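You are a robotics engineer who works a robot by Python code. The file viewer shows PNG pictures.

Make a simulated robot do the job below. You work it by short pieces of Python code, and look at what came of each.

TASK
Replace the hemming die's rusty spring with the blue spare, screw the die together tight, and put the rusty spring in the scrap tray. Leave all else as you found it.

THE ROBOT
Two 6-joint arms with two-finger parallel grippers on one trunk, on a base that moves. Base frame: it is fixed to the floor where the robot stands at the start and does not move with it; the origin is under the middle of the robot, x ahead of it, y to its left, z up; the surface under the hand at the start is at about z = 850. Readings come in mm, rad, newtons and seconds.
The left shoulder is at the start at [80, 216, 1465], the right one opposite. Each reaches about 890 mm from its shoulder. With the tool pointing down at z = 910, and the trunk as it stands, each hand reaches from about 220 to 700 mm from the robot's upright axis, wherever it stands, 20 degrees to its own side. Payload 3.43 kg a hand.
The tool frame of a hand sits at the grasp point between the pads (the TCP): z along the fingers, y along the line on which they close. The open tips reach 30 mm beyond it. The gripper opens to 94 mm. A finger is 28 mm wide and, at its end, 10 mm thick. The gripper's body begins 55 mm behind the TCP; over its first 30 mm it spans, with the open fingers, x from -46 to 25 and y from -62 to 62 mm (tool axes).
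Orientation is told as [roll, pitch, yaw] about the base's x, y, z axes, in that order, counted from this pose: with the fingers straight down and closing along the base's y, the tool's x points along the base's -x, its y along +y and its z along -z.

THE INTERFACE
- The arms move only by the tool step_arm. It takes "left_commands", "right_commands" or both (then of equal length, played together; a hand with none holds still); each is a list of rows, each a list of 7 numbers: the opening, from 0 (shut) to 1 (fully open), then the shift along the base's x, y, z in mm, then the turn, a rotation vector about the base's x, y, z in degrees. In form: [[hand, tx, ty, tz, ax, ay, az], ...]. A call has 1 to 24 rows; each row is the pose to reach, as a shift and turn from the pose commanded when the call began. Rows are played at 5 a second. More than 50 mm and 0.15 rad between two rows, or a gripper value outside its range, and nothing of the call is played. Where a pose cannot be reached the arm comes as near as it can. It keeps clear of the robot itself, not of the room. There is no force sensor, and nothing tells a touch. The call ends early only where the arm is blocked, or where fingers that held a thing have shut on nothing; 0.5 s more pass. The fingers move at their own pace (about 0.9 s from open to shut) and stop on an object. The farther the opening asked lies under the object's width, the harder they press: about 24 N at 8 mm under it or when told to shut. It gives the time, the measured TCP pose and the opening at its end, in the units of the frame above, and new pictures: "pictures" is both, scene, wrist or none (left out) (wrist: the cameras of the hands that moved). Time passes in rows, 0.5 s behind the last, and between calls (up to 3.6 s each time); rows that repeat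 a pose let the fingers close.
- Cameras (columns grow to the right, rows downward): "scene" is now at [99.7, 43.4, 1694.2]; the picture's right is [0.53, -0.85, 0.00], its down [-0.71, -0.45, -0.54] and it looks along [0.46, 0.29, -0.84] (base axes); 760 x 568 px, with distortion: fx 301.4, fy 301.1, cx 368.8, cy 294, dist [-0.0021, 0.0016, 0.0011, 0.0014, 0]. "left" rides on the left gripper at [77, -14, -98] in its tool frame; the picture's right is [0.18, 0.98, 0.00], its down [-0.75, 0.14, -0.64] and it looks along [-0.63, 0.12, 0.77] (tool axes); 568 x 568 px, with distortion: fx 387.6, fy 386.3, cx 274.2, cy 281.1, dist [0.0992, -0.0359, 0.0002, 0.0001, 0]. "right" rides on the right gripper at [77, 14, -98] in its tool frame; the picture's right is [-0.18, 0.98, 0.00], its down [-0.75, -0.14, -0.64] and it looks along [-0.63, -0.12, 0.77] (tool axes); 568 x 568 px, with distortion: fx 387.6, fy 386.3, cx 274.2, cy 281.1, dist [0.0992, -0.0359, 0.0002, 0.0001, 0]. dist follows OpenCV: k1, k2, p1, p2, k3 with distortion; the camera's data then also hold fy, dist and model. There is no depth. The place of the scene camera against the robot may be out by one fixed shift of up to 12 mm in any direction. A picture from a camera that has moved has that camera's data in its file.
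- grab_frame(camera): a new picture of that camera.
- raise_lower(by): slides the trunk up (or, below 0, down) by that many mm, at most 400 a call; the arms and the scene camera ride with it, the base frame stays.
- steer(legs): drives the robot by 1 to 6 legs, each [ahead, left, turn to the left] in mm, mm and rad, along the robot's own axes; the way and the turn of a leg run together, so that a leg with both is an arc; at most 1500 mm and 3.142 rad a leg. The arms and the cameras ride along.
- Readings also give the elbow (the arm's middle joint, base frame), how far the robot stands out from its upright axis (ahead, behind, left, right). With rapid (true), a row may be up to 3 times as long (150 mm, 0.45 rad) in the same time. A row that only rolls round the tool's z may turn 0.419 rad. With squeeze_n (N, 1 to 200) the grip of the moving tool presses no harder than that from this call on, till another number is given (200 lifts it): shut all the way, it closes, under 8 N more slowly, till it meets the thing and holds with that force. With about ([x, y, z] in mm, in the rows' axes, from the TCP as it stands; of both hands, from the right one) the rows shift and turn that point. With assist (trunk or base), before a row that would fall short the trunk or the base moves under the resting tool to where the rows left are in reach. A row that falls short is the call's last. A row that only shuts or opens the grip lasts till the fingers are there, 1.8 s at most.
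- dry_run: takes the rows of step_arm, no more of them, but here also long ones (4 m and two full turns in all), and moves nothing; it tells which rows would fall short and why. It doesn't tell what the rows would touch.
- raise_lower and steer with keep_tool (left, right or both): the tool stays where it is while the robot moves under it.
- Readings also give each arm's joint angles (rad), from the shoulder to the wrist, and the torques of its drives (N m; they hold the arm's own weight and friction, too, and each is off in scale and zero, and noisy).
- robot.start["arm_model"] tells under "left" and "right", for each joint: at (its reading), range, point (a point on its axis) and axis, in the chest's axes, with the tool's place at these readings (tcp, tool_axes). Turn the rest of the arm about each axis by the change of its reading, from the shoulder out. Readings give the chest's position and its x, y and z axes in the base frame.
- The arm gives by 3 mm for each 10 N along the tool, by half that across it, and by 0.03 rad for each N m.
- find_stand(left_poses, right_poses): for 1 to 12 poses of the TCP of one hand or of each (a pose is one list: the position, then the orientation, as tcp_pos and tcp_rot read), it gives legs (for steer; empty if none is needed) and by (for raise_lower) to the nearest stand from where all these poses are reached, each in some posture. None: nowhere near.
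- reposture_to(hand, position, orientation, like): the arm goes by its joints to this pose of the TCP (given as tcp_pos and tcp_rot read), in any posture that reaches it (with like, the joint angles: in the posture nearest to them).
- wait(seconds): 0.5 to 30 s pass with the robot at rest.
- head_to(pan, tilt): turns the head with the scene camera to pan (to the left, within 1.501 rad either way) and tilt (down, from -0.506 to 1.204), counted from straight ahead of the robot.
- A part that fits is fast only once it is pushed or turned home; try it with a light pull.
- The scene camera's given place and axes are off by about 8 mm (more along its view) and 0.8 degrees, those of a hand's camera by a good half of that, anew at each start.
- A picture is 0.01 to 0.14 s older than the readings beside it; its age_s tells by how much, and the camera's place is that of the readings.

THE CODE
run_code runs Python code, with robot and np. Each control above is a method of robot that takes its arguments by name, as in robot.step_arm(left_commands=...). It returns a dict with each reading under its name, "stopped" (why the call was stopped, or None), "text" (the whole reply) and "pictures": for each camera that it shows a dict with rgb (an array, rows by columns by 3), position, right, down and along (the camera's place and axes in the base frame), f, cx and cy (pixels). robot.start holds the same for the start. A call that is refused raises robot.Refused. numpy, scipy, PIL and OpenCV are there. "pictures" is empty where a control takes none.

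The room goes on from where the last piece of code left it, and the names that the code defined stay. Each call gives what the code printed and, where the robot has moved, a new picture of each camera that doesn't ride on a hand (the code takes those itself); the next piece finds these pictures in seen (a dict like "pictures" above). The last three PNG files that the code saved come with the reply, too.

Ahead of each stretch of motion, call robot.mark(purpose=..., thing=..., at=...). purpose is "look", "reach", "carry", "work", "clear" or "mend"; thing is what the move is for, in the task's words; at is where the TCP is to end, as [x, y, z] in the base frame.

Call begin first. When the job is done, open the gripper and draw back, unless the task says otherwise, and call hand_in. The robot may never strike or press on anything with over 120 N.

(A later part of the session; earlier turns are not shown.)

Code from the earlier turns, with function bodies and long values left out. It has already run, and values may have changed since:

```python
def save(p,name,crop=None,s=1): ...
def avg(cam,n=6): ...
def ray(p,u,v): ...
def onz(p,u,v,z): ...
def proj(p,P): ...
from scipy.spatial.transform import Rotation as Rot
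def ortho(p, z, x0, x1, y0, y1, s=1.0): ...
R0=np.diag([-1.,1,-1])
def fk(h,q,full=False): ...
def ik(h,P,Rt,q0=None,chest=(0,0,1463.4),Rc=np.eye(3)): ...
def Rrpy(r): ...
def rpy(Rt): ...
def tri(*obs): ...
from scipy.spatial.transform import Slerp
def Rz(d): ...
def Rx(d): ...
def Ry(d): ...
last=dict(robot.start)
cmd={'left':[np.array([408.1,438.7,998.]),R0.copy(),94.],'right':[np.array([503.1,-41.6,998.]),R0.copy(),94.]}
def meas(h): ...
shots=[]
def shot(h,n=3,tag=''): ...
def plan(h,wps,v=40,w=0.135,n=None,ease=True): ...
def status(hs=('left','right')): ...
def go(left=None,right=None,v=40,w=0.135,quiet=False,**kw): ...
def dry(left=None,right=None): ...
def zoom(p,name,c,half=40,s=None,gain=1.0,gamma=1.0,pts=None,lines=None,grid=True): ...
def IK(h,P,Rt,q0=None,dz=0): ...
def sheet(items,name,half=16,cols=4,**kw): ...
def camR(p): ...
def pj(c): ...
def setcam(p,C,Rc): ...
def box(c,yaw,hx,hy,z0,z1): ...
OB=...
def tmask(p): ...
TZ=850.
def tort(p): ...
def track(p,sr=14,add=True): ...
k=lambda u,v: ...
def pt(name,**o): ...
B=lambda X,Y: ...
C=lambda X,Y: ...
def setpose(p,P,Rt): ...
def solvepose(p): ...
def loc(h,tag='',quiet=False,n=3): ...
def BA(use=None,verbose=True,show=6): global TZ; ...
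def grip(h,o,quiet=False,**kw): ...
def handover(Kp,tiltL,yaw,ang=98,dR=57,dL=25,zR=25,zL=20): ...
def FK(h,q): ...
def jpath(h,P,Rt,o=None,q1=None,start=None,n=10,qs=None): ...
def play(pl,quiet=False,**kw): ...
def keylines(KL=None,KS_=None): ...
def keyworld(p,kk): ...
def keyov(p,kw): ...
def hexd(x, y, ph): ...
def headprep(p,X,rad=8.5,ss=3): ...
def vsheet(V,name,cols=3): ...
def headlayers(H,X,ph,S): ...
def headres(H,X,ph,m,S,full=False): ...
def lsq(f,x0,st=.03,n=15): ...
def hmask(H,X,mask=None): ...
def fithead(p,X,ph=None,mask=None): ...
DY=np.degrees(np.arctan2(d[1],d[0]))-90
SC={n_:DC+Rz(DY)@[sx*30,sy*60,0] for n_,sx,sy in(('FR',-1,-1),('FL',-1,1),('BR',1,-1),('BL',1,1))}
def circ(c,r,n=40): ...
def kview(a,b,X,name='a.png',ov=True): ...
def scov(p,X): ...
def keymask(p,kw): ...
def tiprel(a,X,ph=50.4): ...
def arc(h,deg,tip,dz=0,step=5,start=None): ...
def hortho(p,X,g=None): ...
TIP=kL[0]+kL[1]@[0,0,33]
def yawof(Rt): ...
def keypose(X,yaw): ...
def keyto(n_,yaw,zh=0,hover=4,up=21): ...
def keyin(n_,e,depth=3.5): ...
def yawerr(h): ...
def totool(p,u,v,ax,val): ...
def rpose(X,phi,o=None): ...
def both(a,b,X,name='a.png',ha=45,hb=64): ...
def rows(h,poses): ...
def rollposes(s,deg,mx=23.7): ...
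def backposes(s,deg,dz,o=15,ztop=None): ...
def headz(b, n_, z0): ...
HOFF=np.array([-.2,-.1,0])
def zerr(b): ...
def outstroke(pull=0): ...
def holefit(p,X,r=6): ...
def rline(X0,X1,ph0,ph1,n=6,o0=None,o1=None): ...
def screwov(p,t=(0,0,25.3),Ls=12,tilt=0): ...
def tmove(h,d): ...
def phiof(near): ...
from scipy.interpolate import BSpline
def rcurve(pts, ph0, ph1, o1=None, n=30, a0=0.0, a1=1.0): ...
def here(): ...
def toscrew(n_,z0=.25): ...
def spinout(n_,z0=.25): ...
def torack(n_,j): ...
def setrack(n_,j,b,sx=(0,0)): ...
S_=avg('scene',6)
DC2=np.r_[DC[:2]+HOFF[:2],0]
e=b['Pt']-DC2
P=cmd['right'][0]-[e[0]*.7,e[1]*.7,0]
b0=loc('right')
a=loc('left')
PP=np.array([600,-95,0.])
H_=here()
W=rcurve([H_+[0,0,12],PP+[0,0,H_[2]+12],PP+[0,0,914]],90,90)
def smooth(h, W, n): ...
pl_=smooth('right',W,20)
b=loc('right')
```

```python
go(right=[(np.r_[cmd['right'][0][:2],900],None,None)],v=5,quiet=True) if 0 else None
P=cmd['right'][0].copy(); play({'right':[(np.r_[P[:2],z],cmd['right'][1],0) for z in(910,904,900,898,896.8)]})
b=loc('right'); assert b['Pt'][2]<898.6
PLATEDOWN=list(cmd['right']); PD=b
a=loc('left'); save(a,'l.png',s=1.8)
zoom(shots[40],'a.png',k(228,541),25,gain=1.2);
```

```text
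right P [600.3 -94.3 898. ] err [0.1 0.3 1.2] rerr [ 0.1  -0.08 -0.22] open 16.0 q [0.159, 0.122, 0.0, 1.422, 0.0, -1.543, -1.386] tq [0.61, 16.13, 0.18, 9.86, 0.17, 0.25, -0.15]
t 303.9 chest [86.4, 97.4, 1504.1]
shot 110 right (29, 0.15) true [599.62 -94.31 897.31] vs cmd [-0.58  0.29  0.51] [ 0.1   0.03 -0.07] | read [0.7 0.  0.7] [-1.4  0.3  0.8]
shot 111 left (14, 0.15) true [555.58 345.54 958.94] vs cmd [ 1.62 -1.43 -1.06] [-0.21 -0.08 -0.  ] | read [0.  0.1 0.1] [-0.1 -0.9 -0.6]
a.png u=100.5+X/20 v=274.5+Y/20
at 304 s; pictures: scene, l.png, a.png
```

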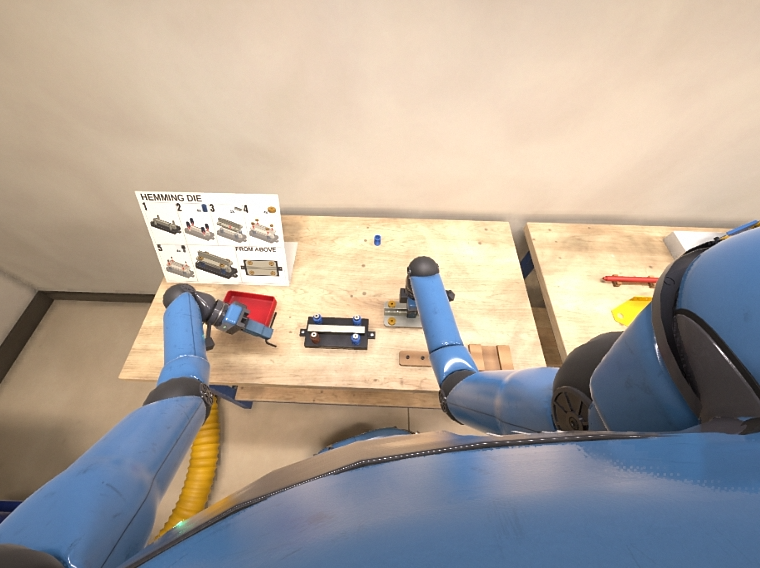

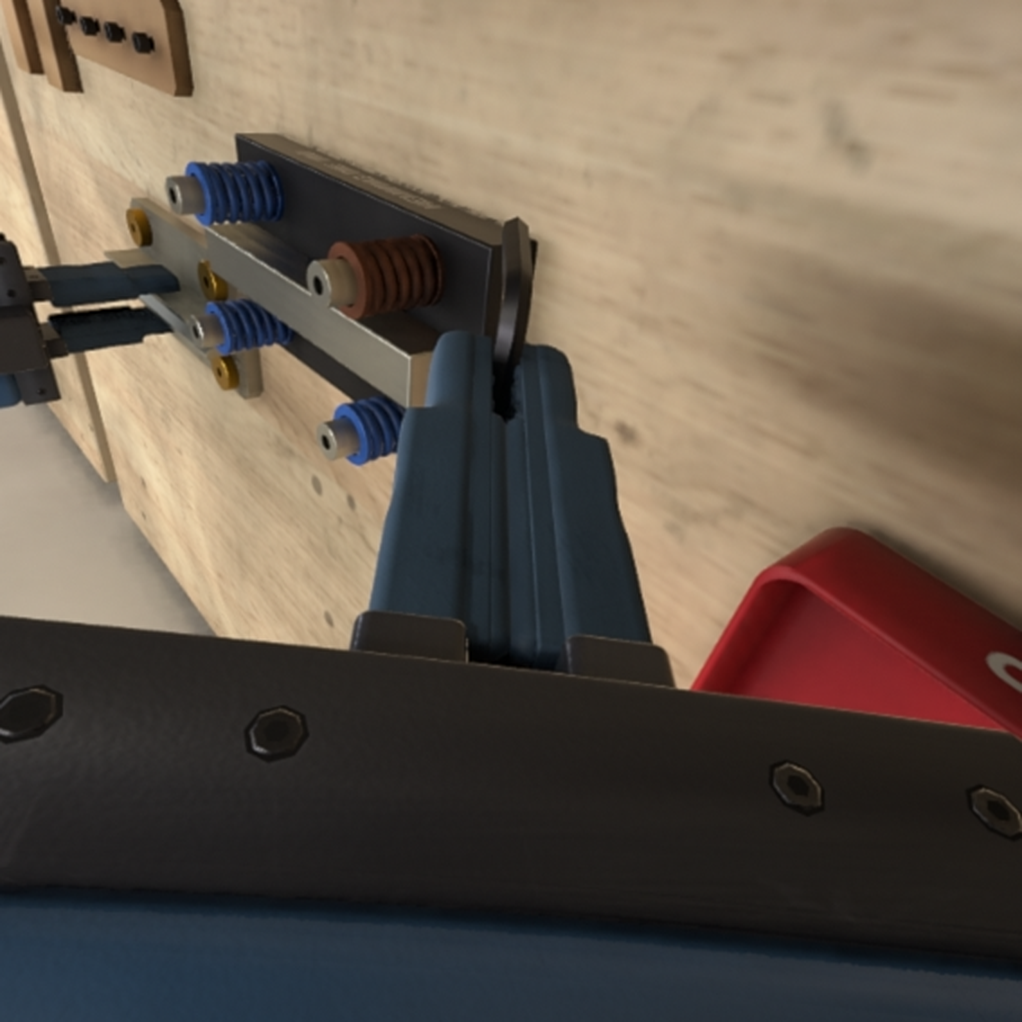

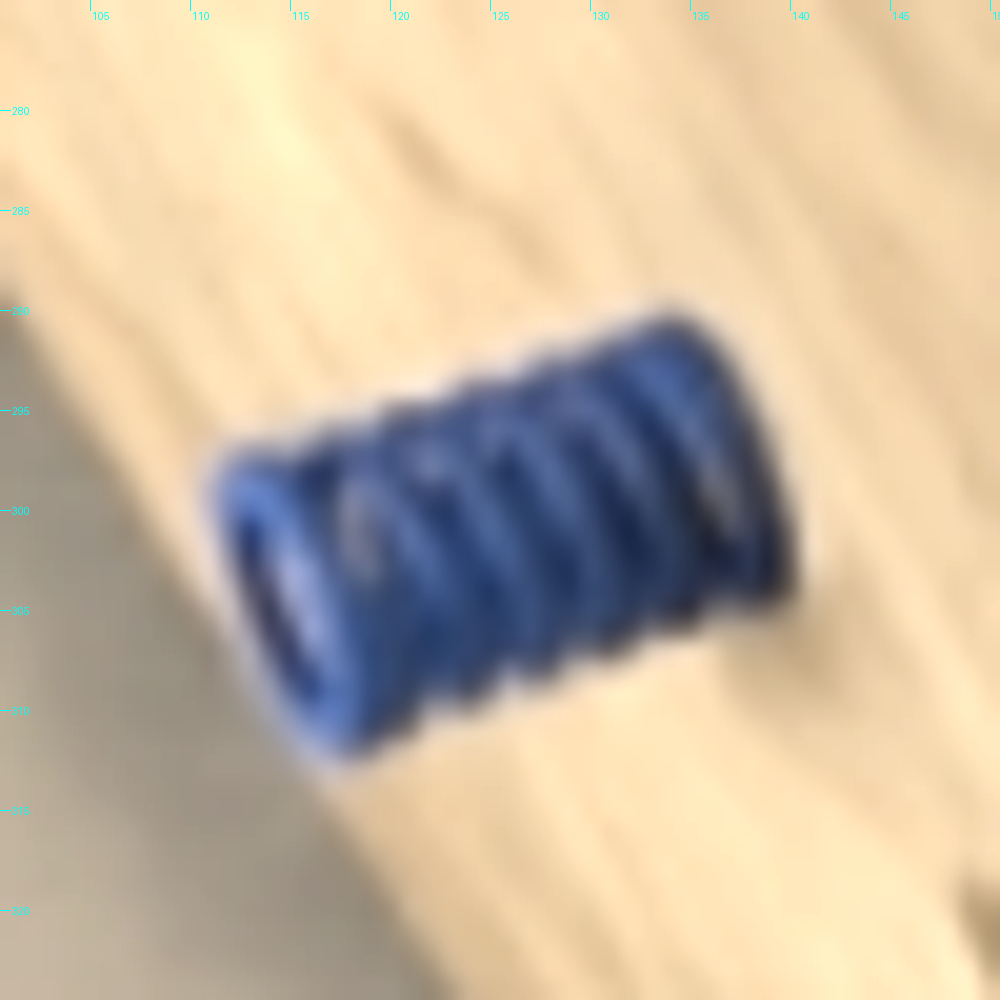

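```python
print('spare',onz(shots[40],114.8,304.8,TZ+34),onz(shots[40],136.5,297.3,TZ), onz(S_,270+429/4-.5,200+172/4-.5,TZ))
robot.mark(purpose='clear',thing='top plate of the die',at=(here()+[0,0,30]).round().tolist())
grip('right',28); PD2=loc('right'); OB.append(box((600,-94.5),DY,48,88,850,885))
X=np.r_[(SC['FL']+HOFF)[:2],0]; H_=here()
robot.mark(purpose='reach',thing='rusty spring',at=(X+[0,0,921]).round().tolist())
W=rcurve([H_+[0,0,65],np.r_[H_[:2]*.6+X[:2]*.4,975],X+[0,0,975],X+[0,0,952]],90,0,36,a0=.12)
print([(w[0].round(),round(yawof(w[1]))) for w in W[:12]])
go(right=W,v=35,w=.14)
b=loc('right');save(b,'r.png',s=1.8); a=loc('left'); save(PD2,'p.png',s=1.5)
def cyl(p,X,z0,z1,r): return [proj(p,circ(np.r_[X[:2],z],r)) for z in(z0,z1)]
vsheet([np.asarray(zoom(p,None,proj(p,X+[0,0,897])[0],53,s=6,gain=1.4,gamma=.75,lines=cyl(p,X,871.5,905.5,11)+cyl(p,X,905.5,915,7))) for p in(a,b)],'a.png',2)
```

```text
spare [904.346 -28.85  883.682] [907.219 -32.227 849.682] [905.929 -26.686 849.682]
right P [600.5 -94.  897.6] err [0.3 0.6 0.8] rerr [ 0.1  -0.08 -0.22] open 27.6 q [0.161, 0.126, 0.0, 1.414, 0.002, -1.539, -1.388] tq [0.63, 9.95, 0.21, 6.14, 0.03, 0.16, -0.13]
t 304.7 chest [84.7, 97.6, 1504.6]
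shot 112 right (27, 0.15) true [599.93 -94.05 897.02] vs cmd [-0.27  0.55  0.22] [ 0.12  0.03 -0.07] | read [0.6 0.1 0.6] [-1.5  0.4  0.7]
[(array([600., -95., 901.]), 80), (array([600., -94., 906.]), 80), (array([600., -93., 913.]), 80), (array([600., -92., 922.]), 79), (array([599., -89., 931.]), 76), (array([598., -84., 941.]), 72), (array([597., -77., 950.]), 69), (array([595., -66., 958.]), 65), (array([593., -54., 964.]), 62), (array([590., -40., 968.]), 59), (array([587., -25., 969.]), 55), (array([585., -10., 971.]), 52)]
right P [543.4 206.8 951.6] err [-1.3 -0.5 -0.3] rerr [-0.28  0.05 -0.06] open 36.9 q [-0.557, 0.297, 0.0, 1.354, -0.002, -1.653, 0.901] tq [0.71, 13.33, 0.23, 6.63, 0.15, 0.15, -0.19]
t 308.7 chest [84.8, 99.1, 1503.6]
shot 113 right (22, 0.07) true [543.3  207.01 951.77] vs cmd [-1.4  -0.26 -0.13] [-0.28  0.07 -0.1 ] | read [ 0.1 -0.2 -0.2] [-0.9  0.6  0.9]
shot 114 left (9, 0.1) true [554.45 346.04 959.55] vs cmd [ 0.5  -0.93 -0.45] [-0.19 -0.13  0.01] | read [-0.5 -0.  -0. ] [ 0.3  0.2 -0.3]
at 309 s; pictures: scene, r.png, p.png, a.png
```

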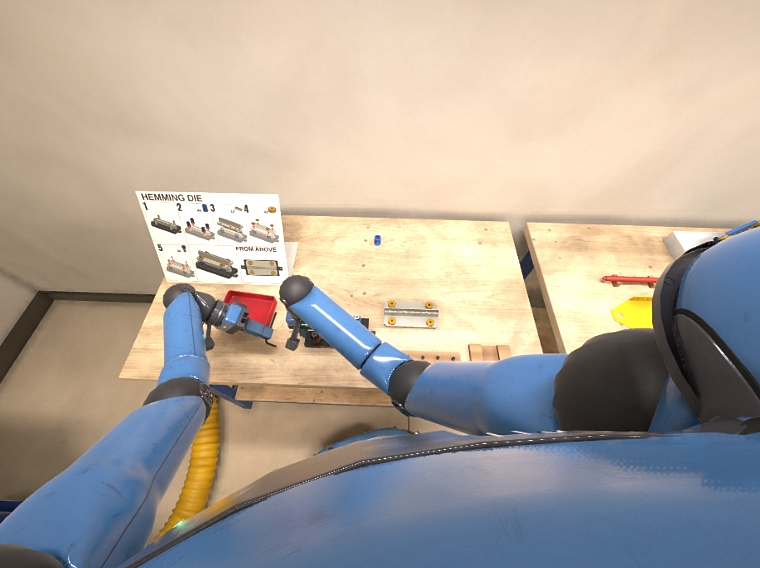

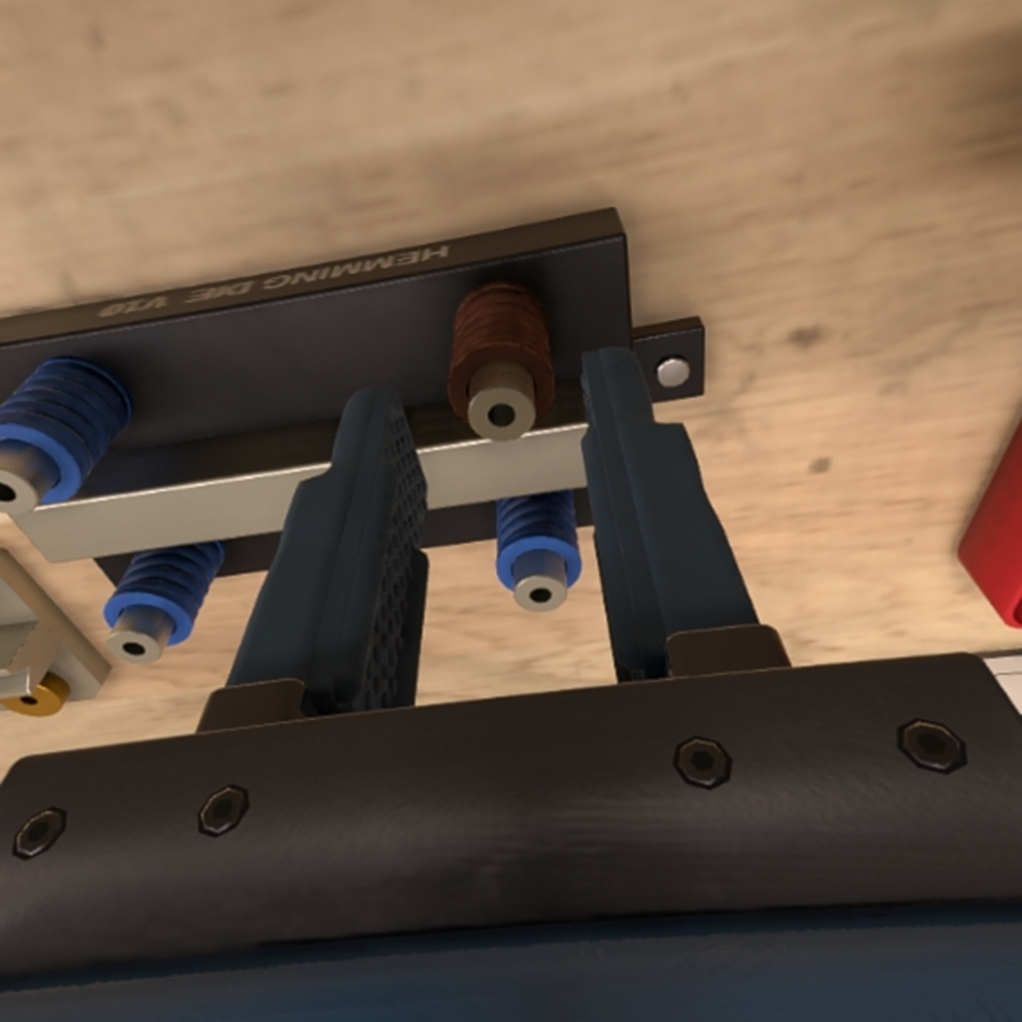

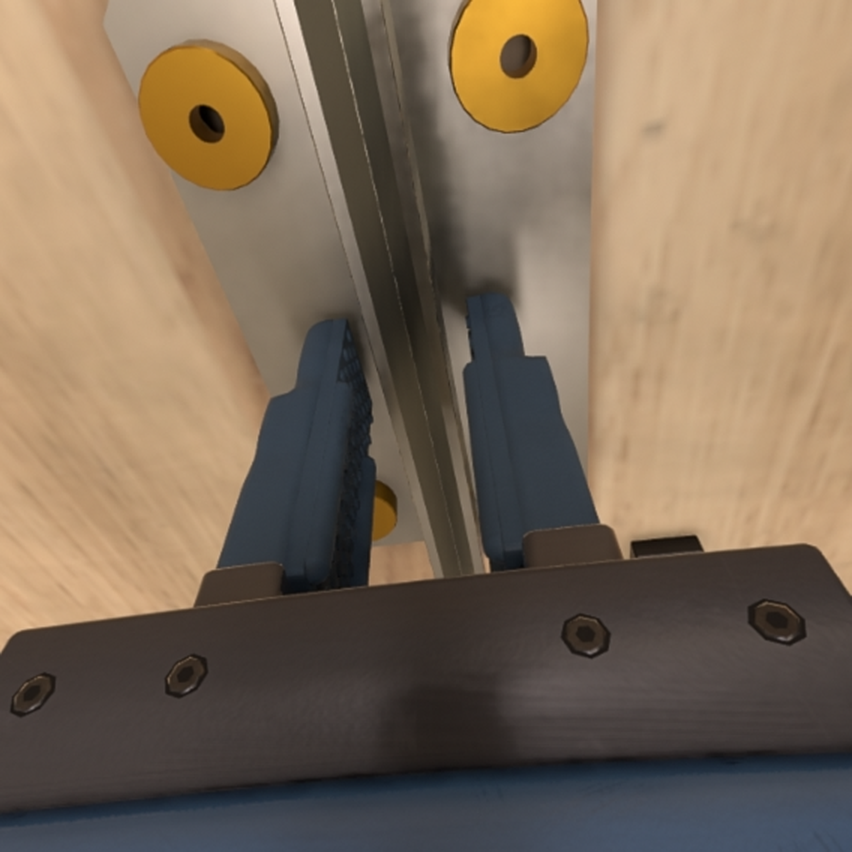

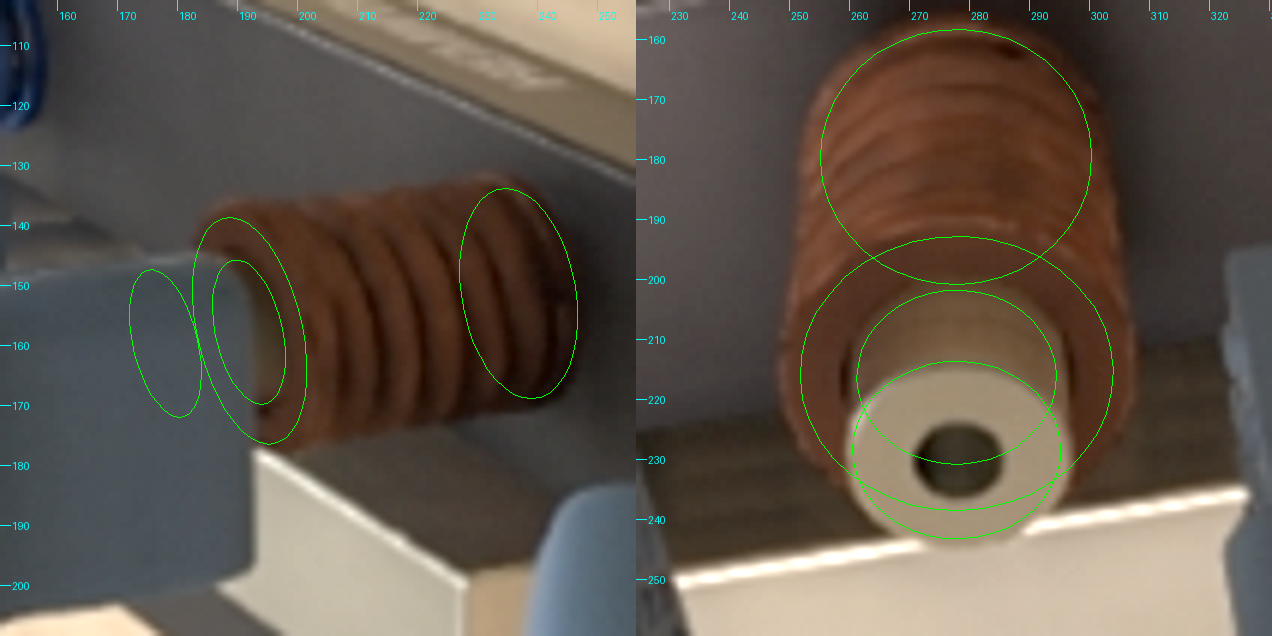

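```python
for z in(890,893,896):
    print(z,Rz(-DY)@(onz(b,280,242.5,z)-SC['FL']),Rz(-DY)@(onz(a,227.5,199,z)-SC['FL']))
print('post',tri((b,278,230),(shots[111],*k(317,284))))
P=cmd['right'][0]+[.9,0,0]; P[2]=922
go(right=[(P,None,None)],v=12,quiet=True)
grip('right',0); b=loc('right'); print(b['Pt']-X)
assert 21<last['right_opening']<26
RUST=np.array([475,165,0.])
robot.mark(purpose='carry',thing='rusty spring',at=(RUST+[0,0,900]).round().tolist())
go(right=[(P+[0,0,54],None,None)],v=10)
b=loc('right');a=loc('left');save(b,'r.png',s=1.8);save(a,'l.png',(0,30,330,330),3.3)
```

```text
890 [ 23.332  -3.399 -39.497] [ 23.043  16.665 -39.497]
893 [ 21.307  -3.05  -36.497] [ 20.823  20.828 -36.497]
896 [ 19.281  -2.701 -33.497] [ 18.603  24.99  -33.497]
post (array([543.951, 207.038, 916.259]), [0.22, 0.22])
right P [544.6 208.1 921.4] err [-1.   0.8 -0.6] rerr [-0.17  0.03 -0.06] open 24.5 q [-0.557, 0.309, 0.0, 1.241, -0.002, -1.553, 0.901] tq [0.82, 13.39, 0.36, 6.36, 0.15, 0.05, -0.14]
t 310.6 chest [84.8, 99.0, 1503.7]
shot 115 right (14, 0.05) true [544.9  207.6  921.12] vs cmd [-0.69  0.34 -0.88] [-0.21  0.03 -0.12] | read [-0.3  0.5  0.3] [-0.5  0.7 -0.6]
[  0.405   0.739 921.124]
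right P [544.8 207.  977.1] err [-0.8 -0.3  1.1] rerr [-0.26  0.16 -0.06] open 24.5 q [-0.555, 0.3, 0.0, 1.426, -0.002, -1.73, 0.899] tq [0.63, 14.18, 0.43, 6.65, 0.15, 0.05, -0.13]
t 312.4 chest [84.7, 99.1, 1503.7]
shot 116 right (29, 0.06) true [545.01 206.92 976.39] vs cmd [-0.59 -0.34  0.39] [-0.28  0.15 -0.08] | read [-0.2  0.1  0.7] [-0.1  1.2 -0.4]
shot 117 left (10, 0.07) true [554.41 346.05 959.65] vs cmd [ 0.46 -0.91 -0.35] [-0.19 -0.13  0.01] | read [-0.4 -0.1 -0.2] [ 0.3  0.2 -0.3]
at 312 s; pictures: scene, r.png, l.png
```

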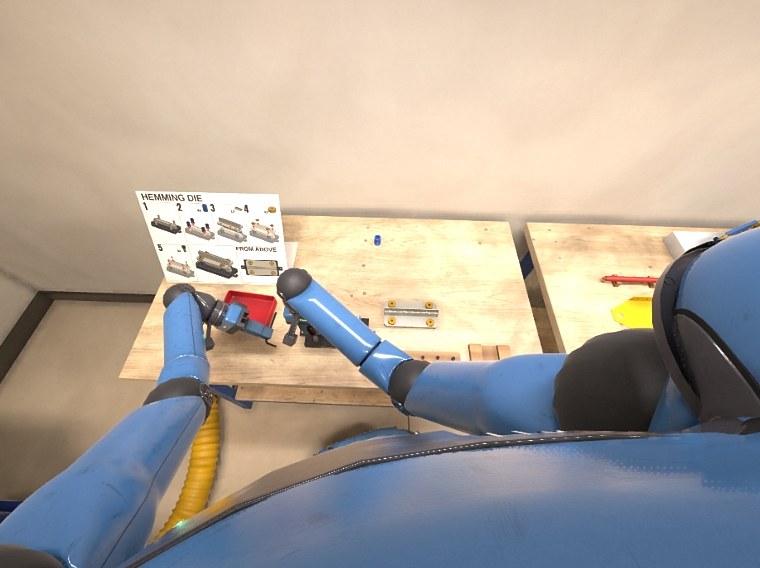

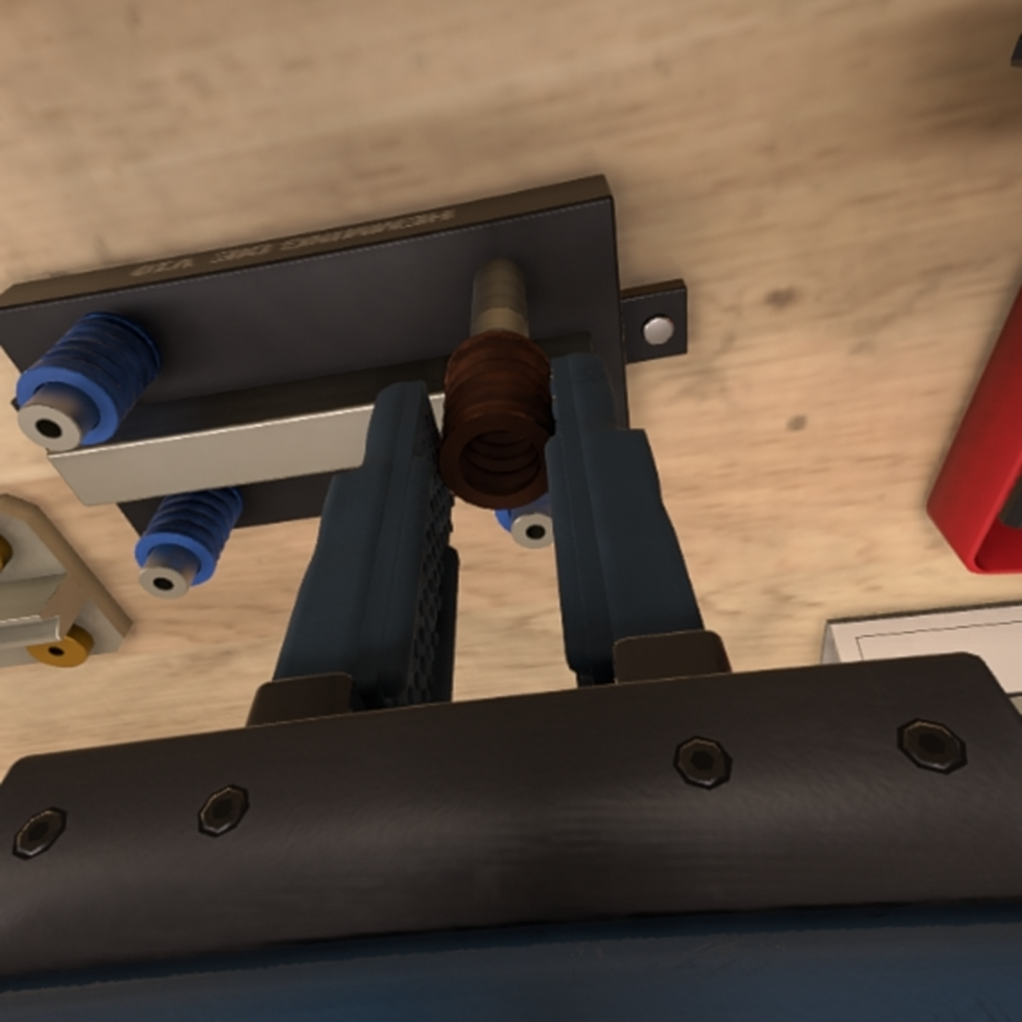

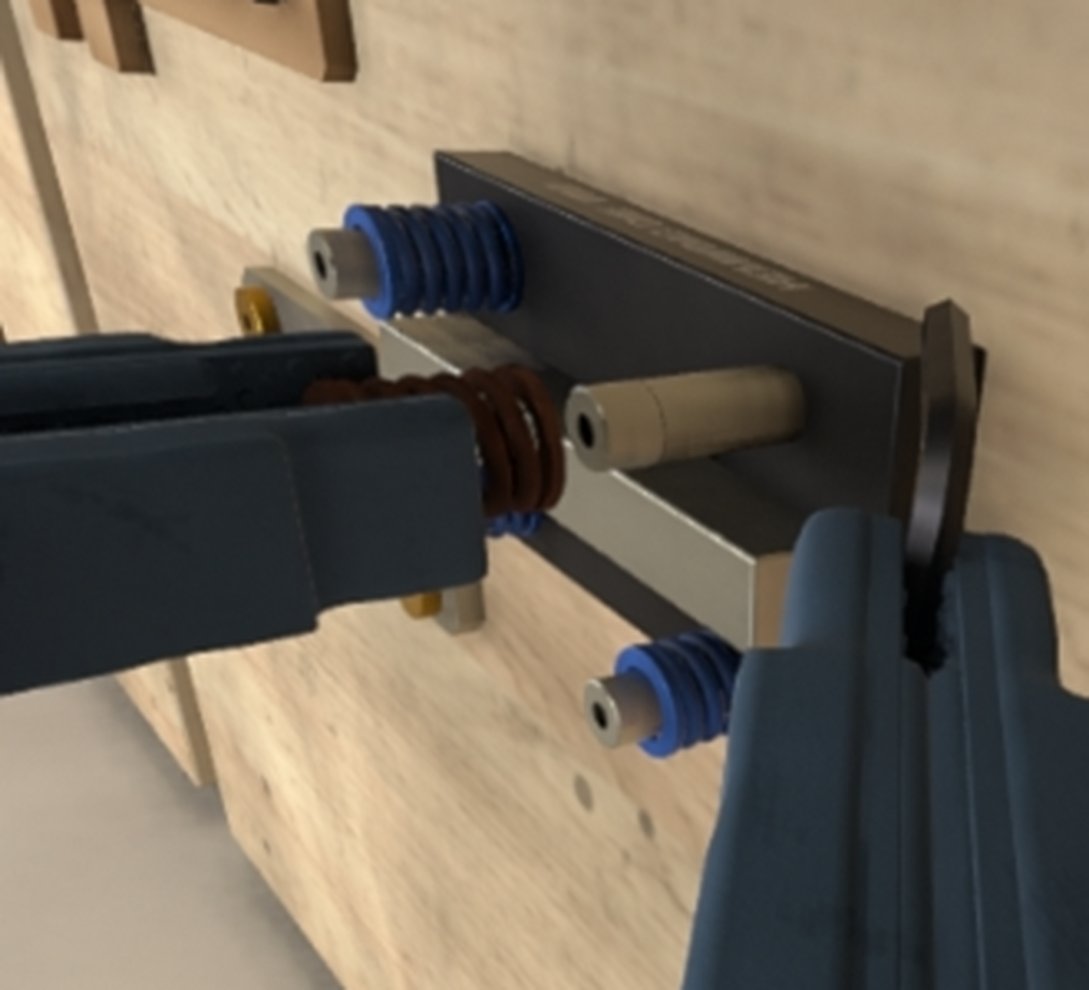

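```python
H_=here(); W=rcurve([H_+[-10,-5,8],RUST+[0,0,975],RUST+[0,0,925],RUST+[0,0,899.3]],0,0)
pl_=smooth('right',W,12); print([p[0].round() for p in pl_])
play({'right':pl_}); b=loc('right')
robot.mark(purpose='clear',thing='rusty spring',at=(RUST+[0,0,940]).round().tolist())
grip('right',40); b=loc('right'); RUSTSHOT=b; zoom(b,'a.png',(275,228),80,s=5,gain=1.4,gamma=.75,lines=cyl(b,RUST,TZ,TZ+34,12.5)); OB.append(box(RUST[:2],0,17,17,850,886))
SP=np.array([905.,-29.5,TZ])
def Rsp(yaw,t): return Rz(yaw)@Ry(-t)@R0
for t in(20,24,28):
  for dz in(-160,-200,-240):
    Rt=Rsp(5.7,t); P=SP+[0,0,27]-20*Rt[:,2]; q,e=IK('right',P,Rt,dz=dz); ql,el=IK('left',*cmd['left'][:2],dz=dz)
    q2,e2=IK('right',X+[0,0,950]-20*Rsp(DY,t)[:,2],Rsp(DY,t),dz=dz)
    print(t,dz,q,round(e,1),'left',ql,round(el,1),'FL',q2,round(e2,1))
```

```text
[array([543., 206., 977.]), array([536., 202., 980.]), array([526., 196., 981.]), array([513., 188., 980.]), array([498., 179., 978.]), array([484., 171., 971.]), array([476., 166., 955.]), array([475., 165., 938.]), array([475., 165., 922.]), array([475., 165., 910.]), array([475., 165., 902.]), array([475., 165., 899.])]
right P [475.1 165.3 899.4] err [-0.1 -0.1  0.2] rerr [-0.15  0.14 -0.06] open 24.5 q [-0.597, 0.077, 0.0, 1.482, 0.0, -1.56, 0.941] tq [1.24, 9.73, 0.33, 6.0, 0.19, 0.19, -0.13]
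t 315.0 chest [84.5, 99.0, 1503.7]
shot 118 right (8, 0.11) true [474.04 165.12 899.43] vs cmd [-1.16 -0.28  0.23] [-0.21  0.1  -0.03] | read [ 1.1  0.2 -0. ] [ 0.   1.4 -0.1]
right P [475.3 165.3 898.9] err [ 0.1 -0.1 -0.3] rerr [-0.15  0.14 -0.06] open 39.6 q [-0.597, 0.077, 0.0, 1.48, 0.0, -1.56, 0.941] tq [0.99, 9.89, 0.13, 6.34, 0.09, 0.1, -0.11]
t 315.7 chest [84.8, 99.1, 1503.6]
shot 119 right (6, 0.19) true [474.23 165.12 898.85] vs cmd [-0.97 -0.28 -0.35] [-0.19  0.11 -0.07] | read [1.1 0.2 0. ] [-0.   1.4 -0.1]
a.png u=194.5+X/5 v=147.5+Y/5
20 -160 [ 0.074  0.995  0.     0.409 -0.001 -1.055  0.002] 0.0 left [ 0.183  0.347  0.     1.499  0.939 -2.007 -0.191] 58.5 FL [-0.699  0.287  0.     1.905 -0.329 -1.99   0.877] 0.0
20 -200 [ 0.074  0.93   0.     0.667 -0.001 -1.248  0.002] 0.0 left [ 0.19   0.338  0.     1.616  1.02  -2.007 -0.076] 72.7 FL [-0.703  0.303  0.     1.981 -0.352 -2.007  0.842] 17.0
20 -240 [ 0.074  0.925  0.     0.803 -0.001 -1.379  0.002] 0.0 left [ 0.199  0.347  0.     1.709  1.109 -2.007  0.043] 84.6 FL [-0.71   0.32   0.     2.05  -0.383 -2.007  0.807] 36.6
24 -160 [ 0.074  0.876  0.     0.628 -0.001 -1.086  0.002] 0.0 left [ 0.183  0.347  0.     1.499  0.939 -2.007 -0.191] 58.5 FL [-0.73   0.262  0.     1.921 -0.394 -1.946  0.883] 0.0
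24 -200 [ 0.074  0.851  0.     0.802 -0.001 -1.235  0.002] 0.0 left [ 0.19   0.338  0.     1.616  1.02  -2.007 -0.076] 72.7 FL [-0.732  0.299  0.     1.989 -0.417 -2.007  0.838] 8.5
24 -240 [ 0.074  0.856  0.     0.918 -0.001 -1.356  0.002] 0.0 left [ 0.199  0.347  0.     1.709  1.109 -2.007  0.043] 84.6 FL [-0.738  0.317  0.     2.057 -0.449 -2.007  0.797] 27.6
28 -160 [ 0.074  0.799  0.     0.756 -0.001 -1.066  0.002] 0.0 left [ 0.183  0.347  0.     1.499  0.939 -2.007 -0.191] 58.5 FL [-0.761  0.237  0.     1.933 -0.459 -1.9    0.893] 0.0
28 -200 [ 0.074  0.786  0.     0.904 -0.001 -1.202  0.002] 0.0 left [ 0.19   0.338  0.     1.616  1.02  -2.007 -0.076] 72.7 FL [-0.761  0.294  0.     1.994 -0.48  -2.006  0.835] 0.0
28 -240 [ 0.074  0.797  0.     1.011 -0.001 -1.319  0.002] 0.0 left [ 0.199  0.347  0.     1.709  1.109 -2.007  0.043] 84.6 FL [-0.767  0.314  0.     2.061 -0.514 -2.007  0.789] 18.3
at 316 s; pictures: scene, a.png
```

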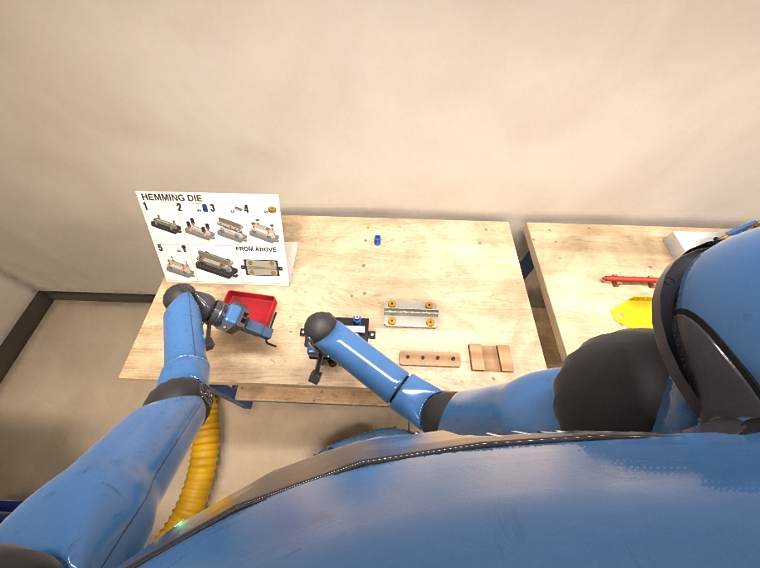

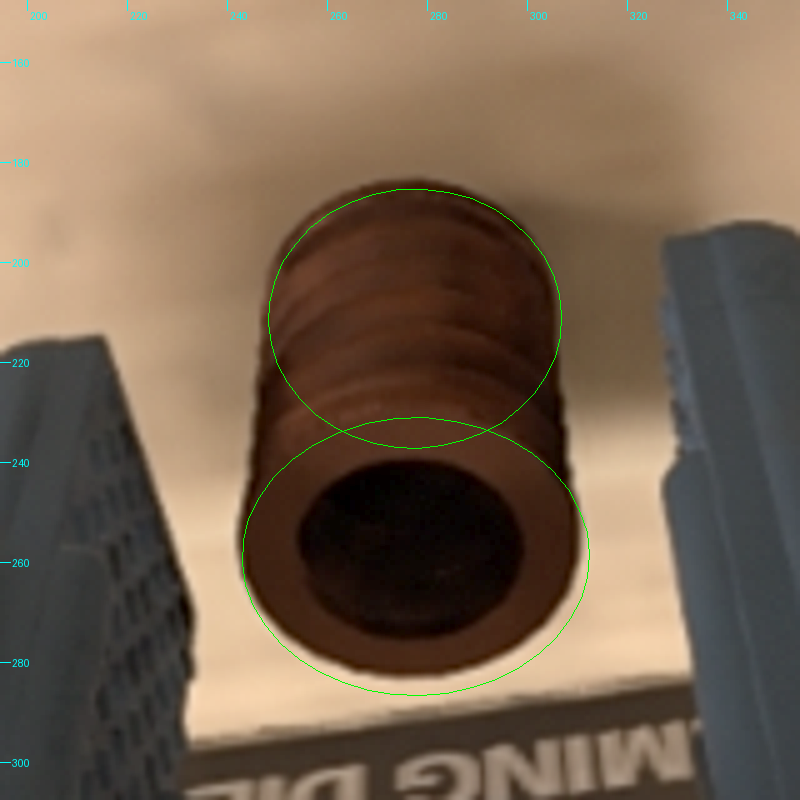

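```python
for t,dz in((25,-120),(25,-140),(27,-120),(28,-100)):
    Rt=Rsp(5.7,t); P=SP+[0,0,27]-20*Rt[:,2]; print(t,dz,IK('right',P,Rt,dz=dz),IK('right',P-50*Rt[:,2],Rt,dz=dz))
for x in(500,530):
  for yaw in(-5,10,20):
    for tl in(50,65,80):
        P=np.array([x,355,965.]);Rt=Rz(yaw)@Rx(-tl)@R0; q,e=IK('left',P,Rt,dz=-140); c=setpose(dict(a),P,Rt)
        print(x,yaw,tl,q,round(e,1),proj(c,X+[0,0,916])[0].round(),(P+Rt@TIP).round(),(P+Rt@[-67,0,23]).round())
```

```text
25 -120 (array([ 0.074,  0.988,  0.   ,  0.263, -0.001, -0.815,  0.002]), np.float64(4.0254796646448454e-13)) (array([ 0.074,  0.743,  0.   ,  0.893, -0.001, -1.2  ,  0.002]), np.float64(5.43851045332082e-13))
25 -140 (array([ 0.074,  0.886,  0.   ,  0.54 , -0.001, -0.989,  0.002]), np.float64(1.303742705825337e-12)) (array([ 0.074,  0.742,  0.   ,  0.958, -0.001, -1.264,  0.002]), np.float64(5.408999960993488e-13))
27 -120 (array([ 0.074,  0.888,  0.   ,  0.459, -0.001, -0.876,  0.002]), np.float64(2.380715032969147e-13)) (array([ 0.074,  0.707,  0.   ,  0.946, -0.001, -1.182,  0.002]), np.float64(2.445701948273809e-13))
28 -100 (array([ 0.074,  0.969,  0.   ,  0.218, -0.001, -0.693,  0.002]), np.float64(1.8490227698424915)) (array([ 0.074,  0.695,  0.   ,  0.898, -0.001, -1.105,  0.002]), np.float64(2.4328967407761393e-13))
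500 -5 50 [ 0.275  0.147  0.     1.752  0.959 -2.007 -0.068] 43.4 [177. 192.] [471. 314. 929.] [565. 332. 950.]
500 -5 65 [ 0.326  0.174  0.     1.594  1.191 -2.007 -0.056] 42.2 [236. 195.] [470. 306. 942.] [565. 328. 955.]
500 -5 80 [ 0.353  0.195  0.     1.43   1.404 -2.007 -0.053] 42.0 [291. 205.] [470. 302. 956.] [565. 327. 961.]
500 10 50 [ 0.315  0.115  0.     1.837  0.966 -2.007  0.115] 9.9 [169. 126.] [483. 308. 929.] [569. 349. 950.]
500 10 65 [ 0.383  0.133  0.     1.683  1.2   -2.007  0.075] 2.4 [237. 133.] [484. 300. 942.] [570. 346. 955.]
500 10 80 [ 0.42   0.149  0.     1.506  1.417 -1.999  0.013] 0.0 [301. 145.] [485. 296. 956.] [570. 344. 961.]
500 20 50 [ 0.333  0.067  0.     1.913  0.949 -1.946  0.229] 0.0 [168.  76.] [491. 306. 929.] [569. 361. 950.]
500 20 65 [ 0.409  0.054  0.     1.782  1.191 -1.891  0.151] 0.0 [242.  86.] [494. 298. 942.] [570. 358. 955.]
500 20 80 [ 0.451  0.056  0.     1.62   1.42  -1.861  0.059] 0.0 [311. 101.] [495. 294. 956.] [571. 357. 961.]
530 -5 50 [ 0.248  0.241  0.     1.636  0.95  -2.007 -0.072] 35.3 [175. 146.] [501. 314. 929.] [595. 332. 950.]
530 -5 65 [ 0.297  0.269  0.     1.472  1.176 -2.007 -0.073] 33.5 [240. 152.] [500. 306. 942.] [595. 328. 955.]
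530 -5 80 [ 0.324  0.292  0.     1.299  1.384 -2.007 -0.087] 33.5 [300. 164.] [500. 302. 956.] [595. 327. 961.]
530 10 50 [ 0.282  0.203  0.     1.735  0.954 -2.007  0.12 ] 2.0 [174.  74.] [513. 308. 929.] [599. 349. 950.]
530 10 65 [ 0.347  0.209  0.     1.586  1.188 -1.977  0.067] 0.0 [247.  85.] [514. 300. 942.] [600. 346. 955.]
530 10 80 [ 0.382  0.222  0.     1.409  1.407 -1.957 -0.006] 0.0 [315. 100.] [515. 296. 956.] [600. 344. 961.]
530 20 50 [ 0.296  0.137  0.     1.826  0.937 -1.909  0.236] 0.0 [178.  20.] [521. 306. 929.] [599. 361. 950.]
530 20 65 [ 0.368  0.123  0.     1.698  1.18  -1.848  0.153] 0.0 [256.  34.] [524. 298. 942.] [600. 358. 955.]
530 20 80 [ 0.407  0.125  0.     1.536  1.413 -1.816  0.051] 0.0 [329.  51.] [525. 294. 956.] [601. 357. 961.]
at 316 s; pictures: none, as the robot has not moved
```

```python
def curve(h,pts,R1=None,o1=None,n=30,a0=0.,a1=1.,start=None):
    s0=start or cmd[h]; pts=np.array([s0[0]]+[np.array(p,float) for p in pts]); m=len(pts); kk=min(2,m-1)
    Xs=BSpline(np.r_[[0]*kk,np.linspace(0,1,m-kk+1),[1]*kk],pts,kk)(np.linspace(0,1,400))
    s=np.r_[0,np.cumsum(np.linalg.norm(np.diff(Xs,axis=0),axis=1))]; s/=s[-1]; W=[]
    sl=Slerp([0,1],Rot.from_matrix([s0[1],s0[1] if R1 is None else R1]))
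    for t in np.linspace(0,1,n+1)[1:]:
        u=.25*t+.75*(3*t*t-2*t**3); f=float(np.clip((t-a0)/(a1-a0),0,1))
        W.append((np.array([np.interp(u,s,Xs[:,j]) for j in range(3)]),sl(f).as_matrix(),None if o1 is None else s0[2]+(o1-s0[2])*f))
    return W
TS=26; RS=Rsp(5.7,TS); PS=SP+[0,0,27]-20*RS[:,2]; pre=PS-55*RS[:,2]+[0,0,135]
robot.mark(purpose='reach',thing='blue spare spring',at=PS.round().tolist())
P=cmd['right'][0]
go(right=curve('right',[P+[0,0,75],[600,110,1020],pre],RS,44,a0=.15),left=[([505,365,1100],Rz(16)@Rx(-50)@R0,None)],v=42)
r=robot.raise_lower(by=-135); last.update(r); DZ=-135
for h in cmd: cmd[h][0]=cmd[h][0]+[0,0,-135]
print(r['stopped']); status()
a=loc('left');b=loc('right');save(a,'l.png',s=1.5);save(b,'r.png',s=1.5)
zoom(b,'a.png',proj(b,SP+[0,0,17])[0],60,gain=1.2,gamma=.8,lines=cyl(b,SP,TZ,TZ+34,12.5));
```

```text
left P [ 505.5  363.8 1099.1] err [ 0.5 -1.2 -0.9] rerr [-0.06 -0.08  0.04] open 4.0 q [0.342, 0.112, 0.0, 1.838, 0.953, -1.988, 0.155] tq [-0.72, 10.24, 0.31, 7.0, 0.98, -0.06, 0.0]
right P [ 871.1  -35.3 1079.3] err [-1.2 -2.5  0.2] rerr [ 0.09  0.11 -0.03] open 42.5 q [0.077, 0.714, 0.0, 1.004, 0.003, -1.269, -0.002] tq [0.45, 19.69, 0.34, 7.09, 0.09, 0.71, -0.09]
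t 319.1 chest [84.4, 99.2, 1503.7]
None
left P [505.7 364.3 964.9] err [ 0.7 -0.7 -0.1] rerr [-0.06 -0.08 -0.07] open 4.0 q [0.342, 0.115, 0.0, 1.836, 0.953, -1.988, 0.155] tq [-0.63, 9.8, -0.02, 6.16, 0.78, 0.24, -0.11]
right P [872.8 -34.9 945.9] err [ 0.5 -2.1  1.8] rerr [ 0.14  0.12 -0.01] open 42.5 q [0.077, 0.717, 0.0, 1.0, 0.002, -1.267, 0.0] tq [0.76, 19.39, 0.11, 6.58, 0.1, 0.71, -0.14]
shot 120 left (34, 0.08) true [505.28 364.77 965.25] vs cmd [ 0.28 -0.23  0.25] [-0.03 -0.14 -0.09] | read [ 0.4 -0.5 -0.4] [-0.  -0.   0.4]
shot 121 right (0, None) true [872.58 -33.63 945.88] vs cmd [ 0.29 -0.87  1.79] [ 0.13  0.14 -0.03] | read [ 0.2 -1.3  0. ] [-0.2  1.3 -0. ]
a.png u=215.5+X/8 v=102.5+Y/8
at 321 s; pictures: scene, l.png, r.png, a.png
```

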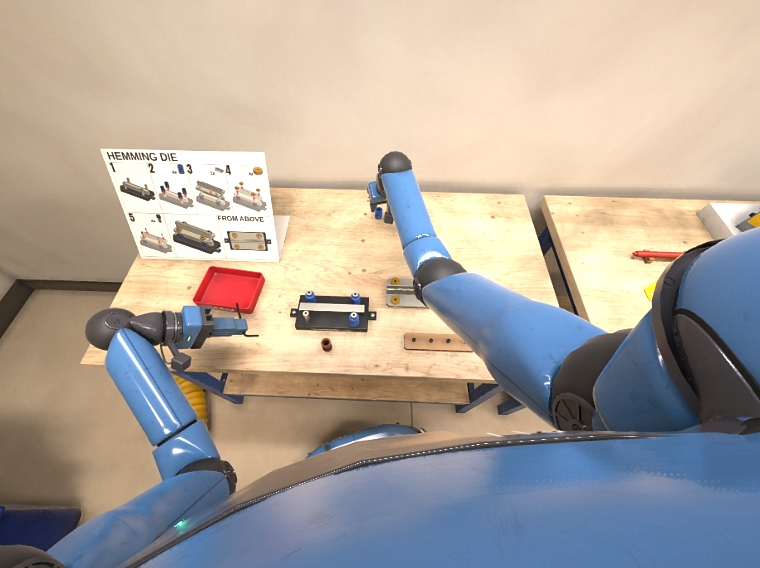

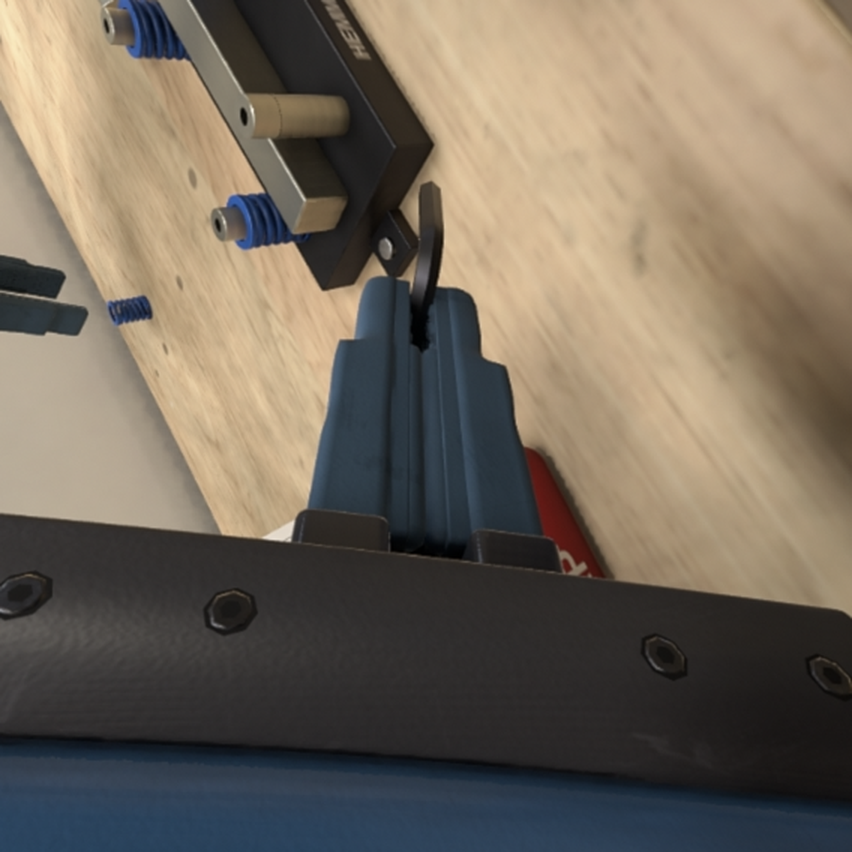

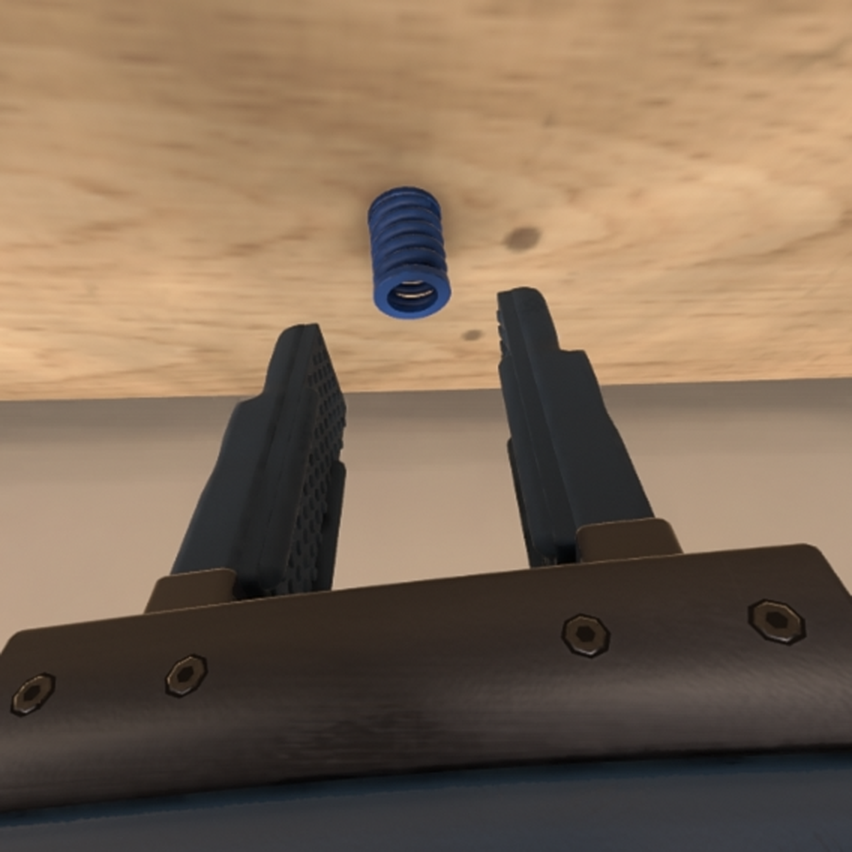

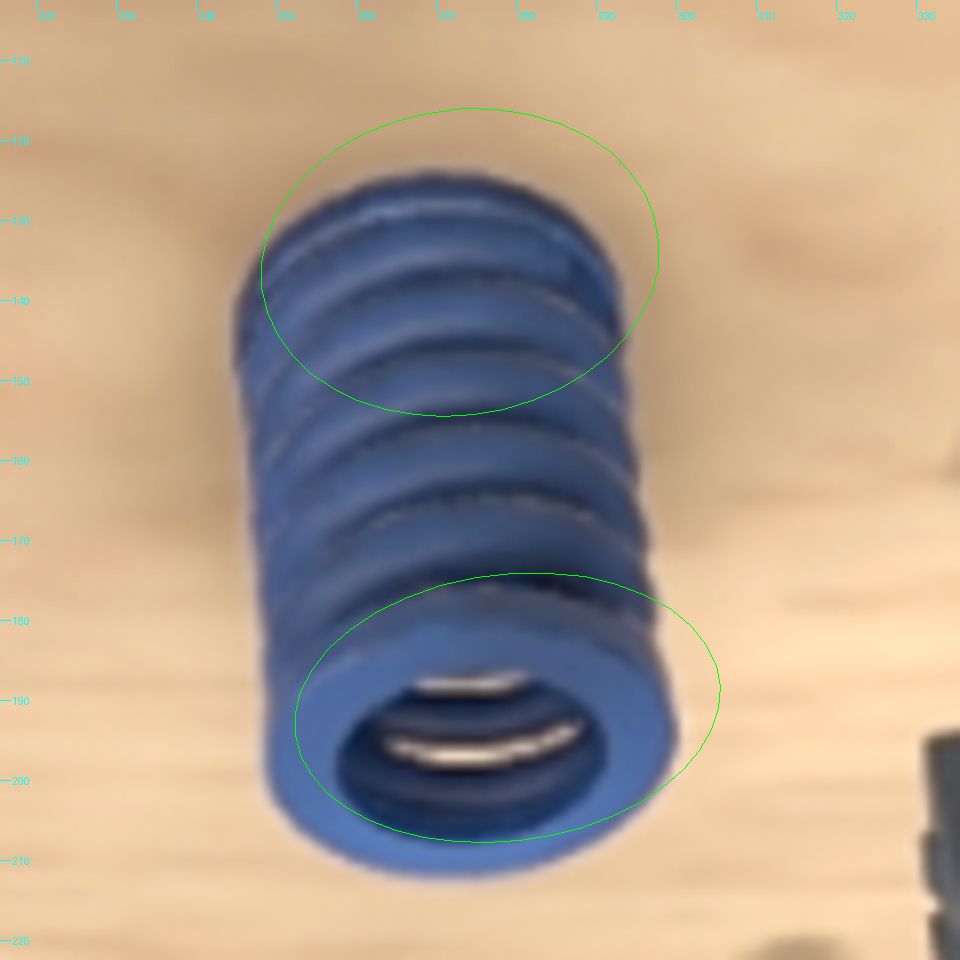

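```python
t1=onz(b,274.2,197.2,TZ+33.5); t2=onz(b,270,123.8,TZ); d=t2-b['position']; d[2]=0; t2=t2+12.3*d/np.linalg.norm(d); print(t1,t2)
SP=np.r_[(t1[:2]+t2[:2])/2,TZ]; PS=SP+[0,0,27]-20*RS[:,2]; off=b['Pt']-b['cP']; print(IK('right',PS,RS,dz=DZ))
go(right=[(PS-off,RS,40)],v=14)
b=loc('right'); print(b['Rt'].T@(SP+[0,0,27]-b['Pt']))
zoom(b,'a.png',proj(b,SP+[0,0,17])[0],80,gain=1.2,gamma=.8,lines=cyl(b,SP,TZ,TZ+33.5,12.3));
```

```text
[909.184 -31.998 883.182] [909.122 -30.359 849.682]
(array([ 0.077,  0.908,  0.   ,  0.474,  0.001, -0.928, -0.002]), np.float64(6.620743806646697e-13))
right P [899.1 -32.6 894.6] err [-1.  -1.4  1.7] rerr [ 0.07 -0.18 -0.12] open 39.7 q [0.077, 0.897, 0.0, 0.492, 0.002, -0.932, -0.002] tq [0.81, 21.15, 0.31, 7.0, 0.14, 0.58, -0.1]
t 323.1 chest [84.6, 98.2, 1369.7]
shot 122 right (13, 0.12) true [899.93 -31.82 893.98] vs cmd [-0.2  -0.64  1.11] [ 0.02 -0.23 -0.02] | read [-0.8 -0.8  0.6] [-0.5  0.8 -0.3]
[-0.636 -0.274 19.603]
a.png u=193.5+X/6 v=149.5+Y/6
at 323 s; pictures: scene, a.png
```

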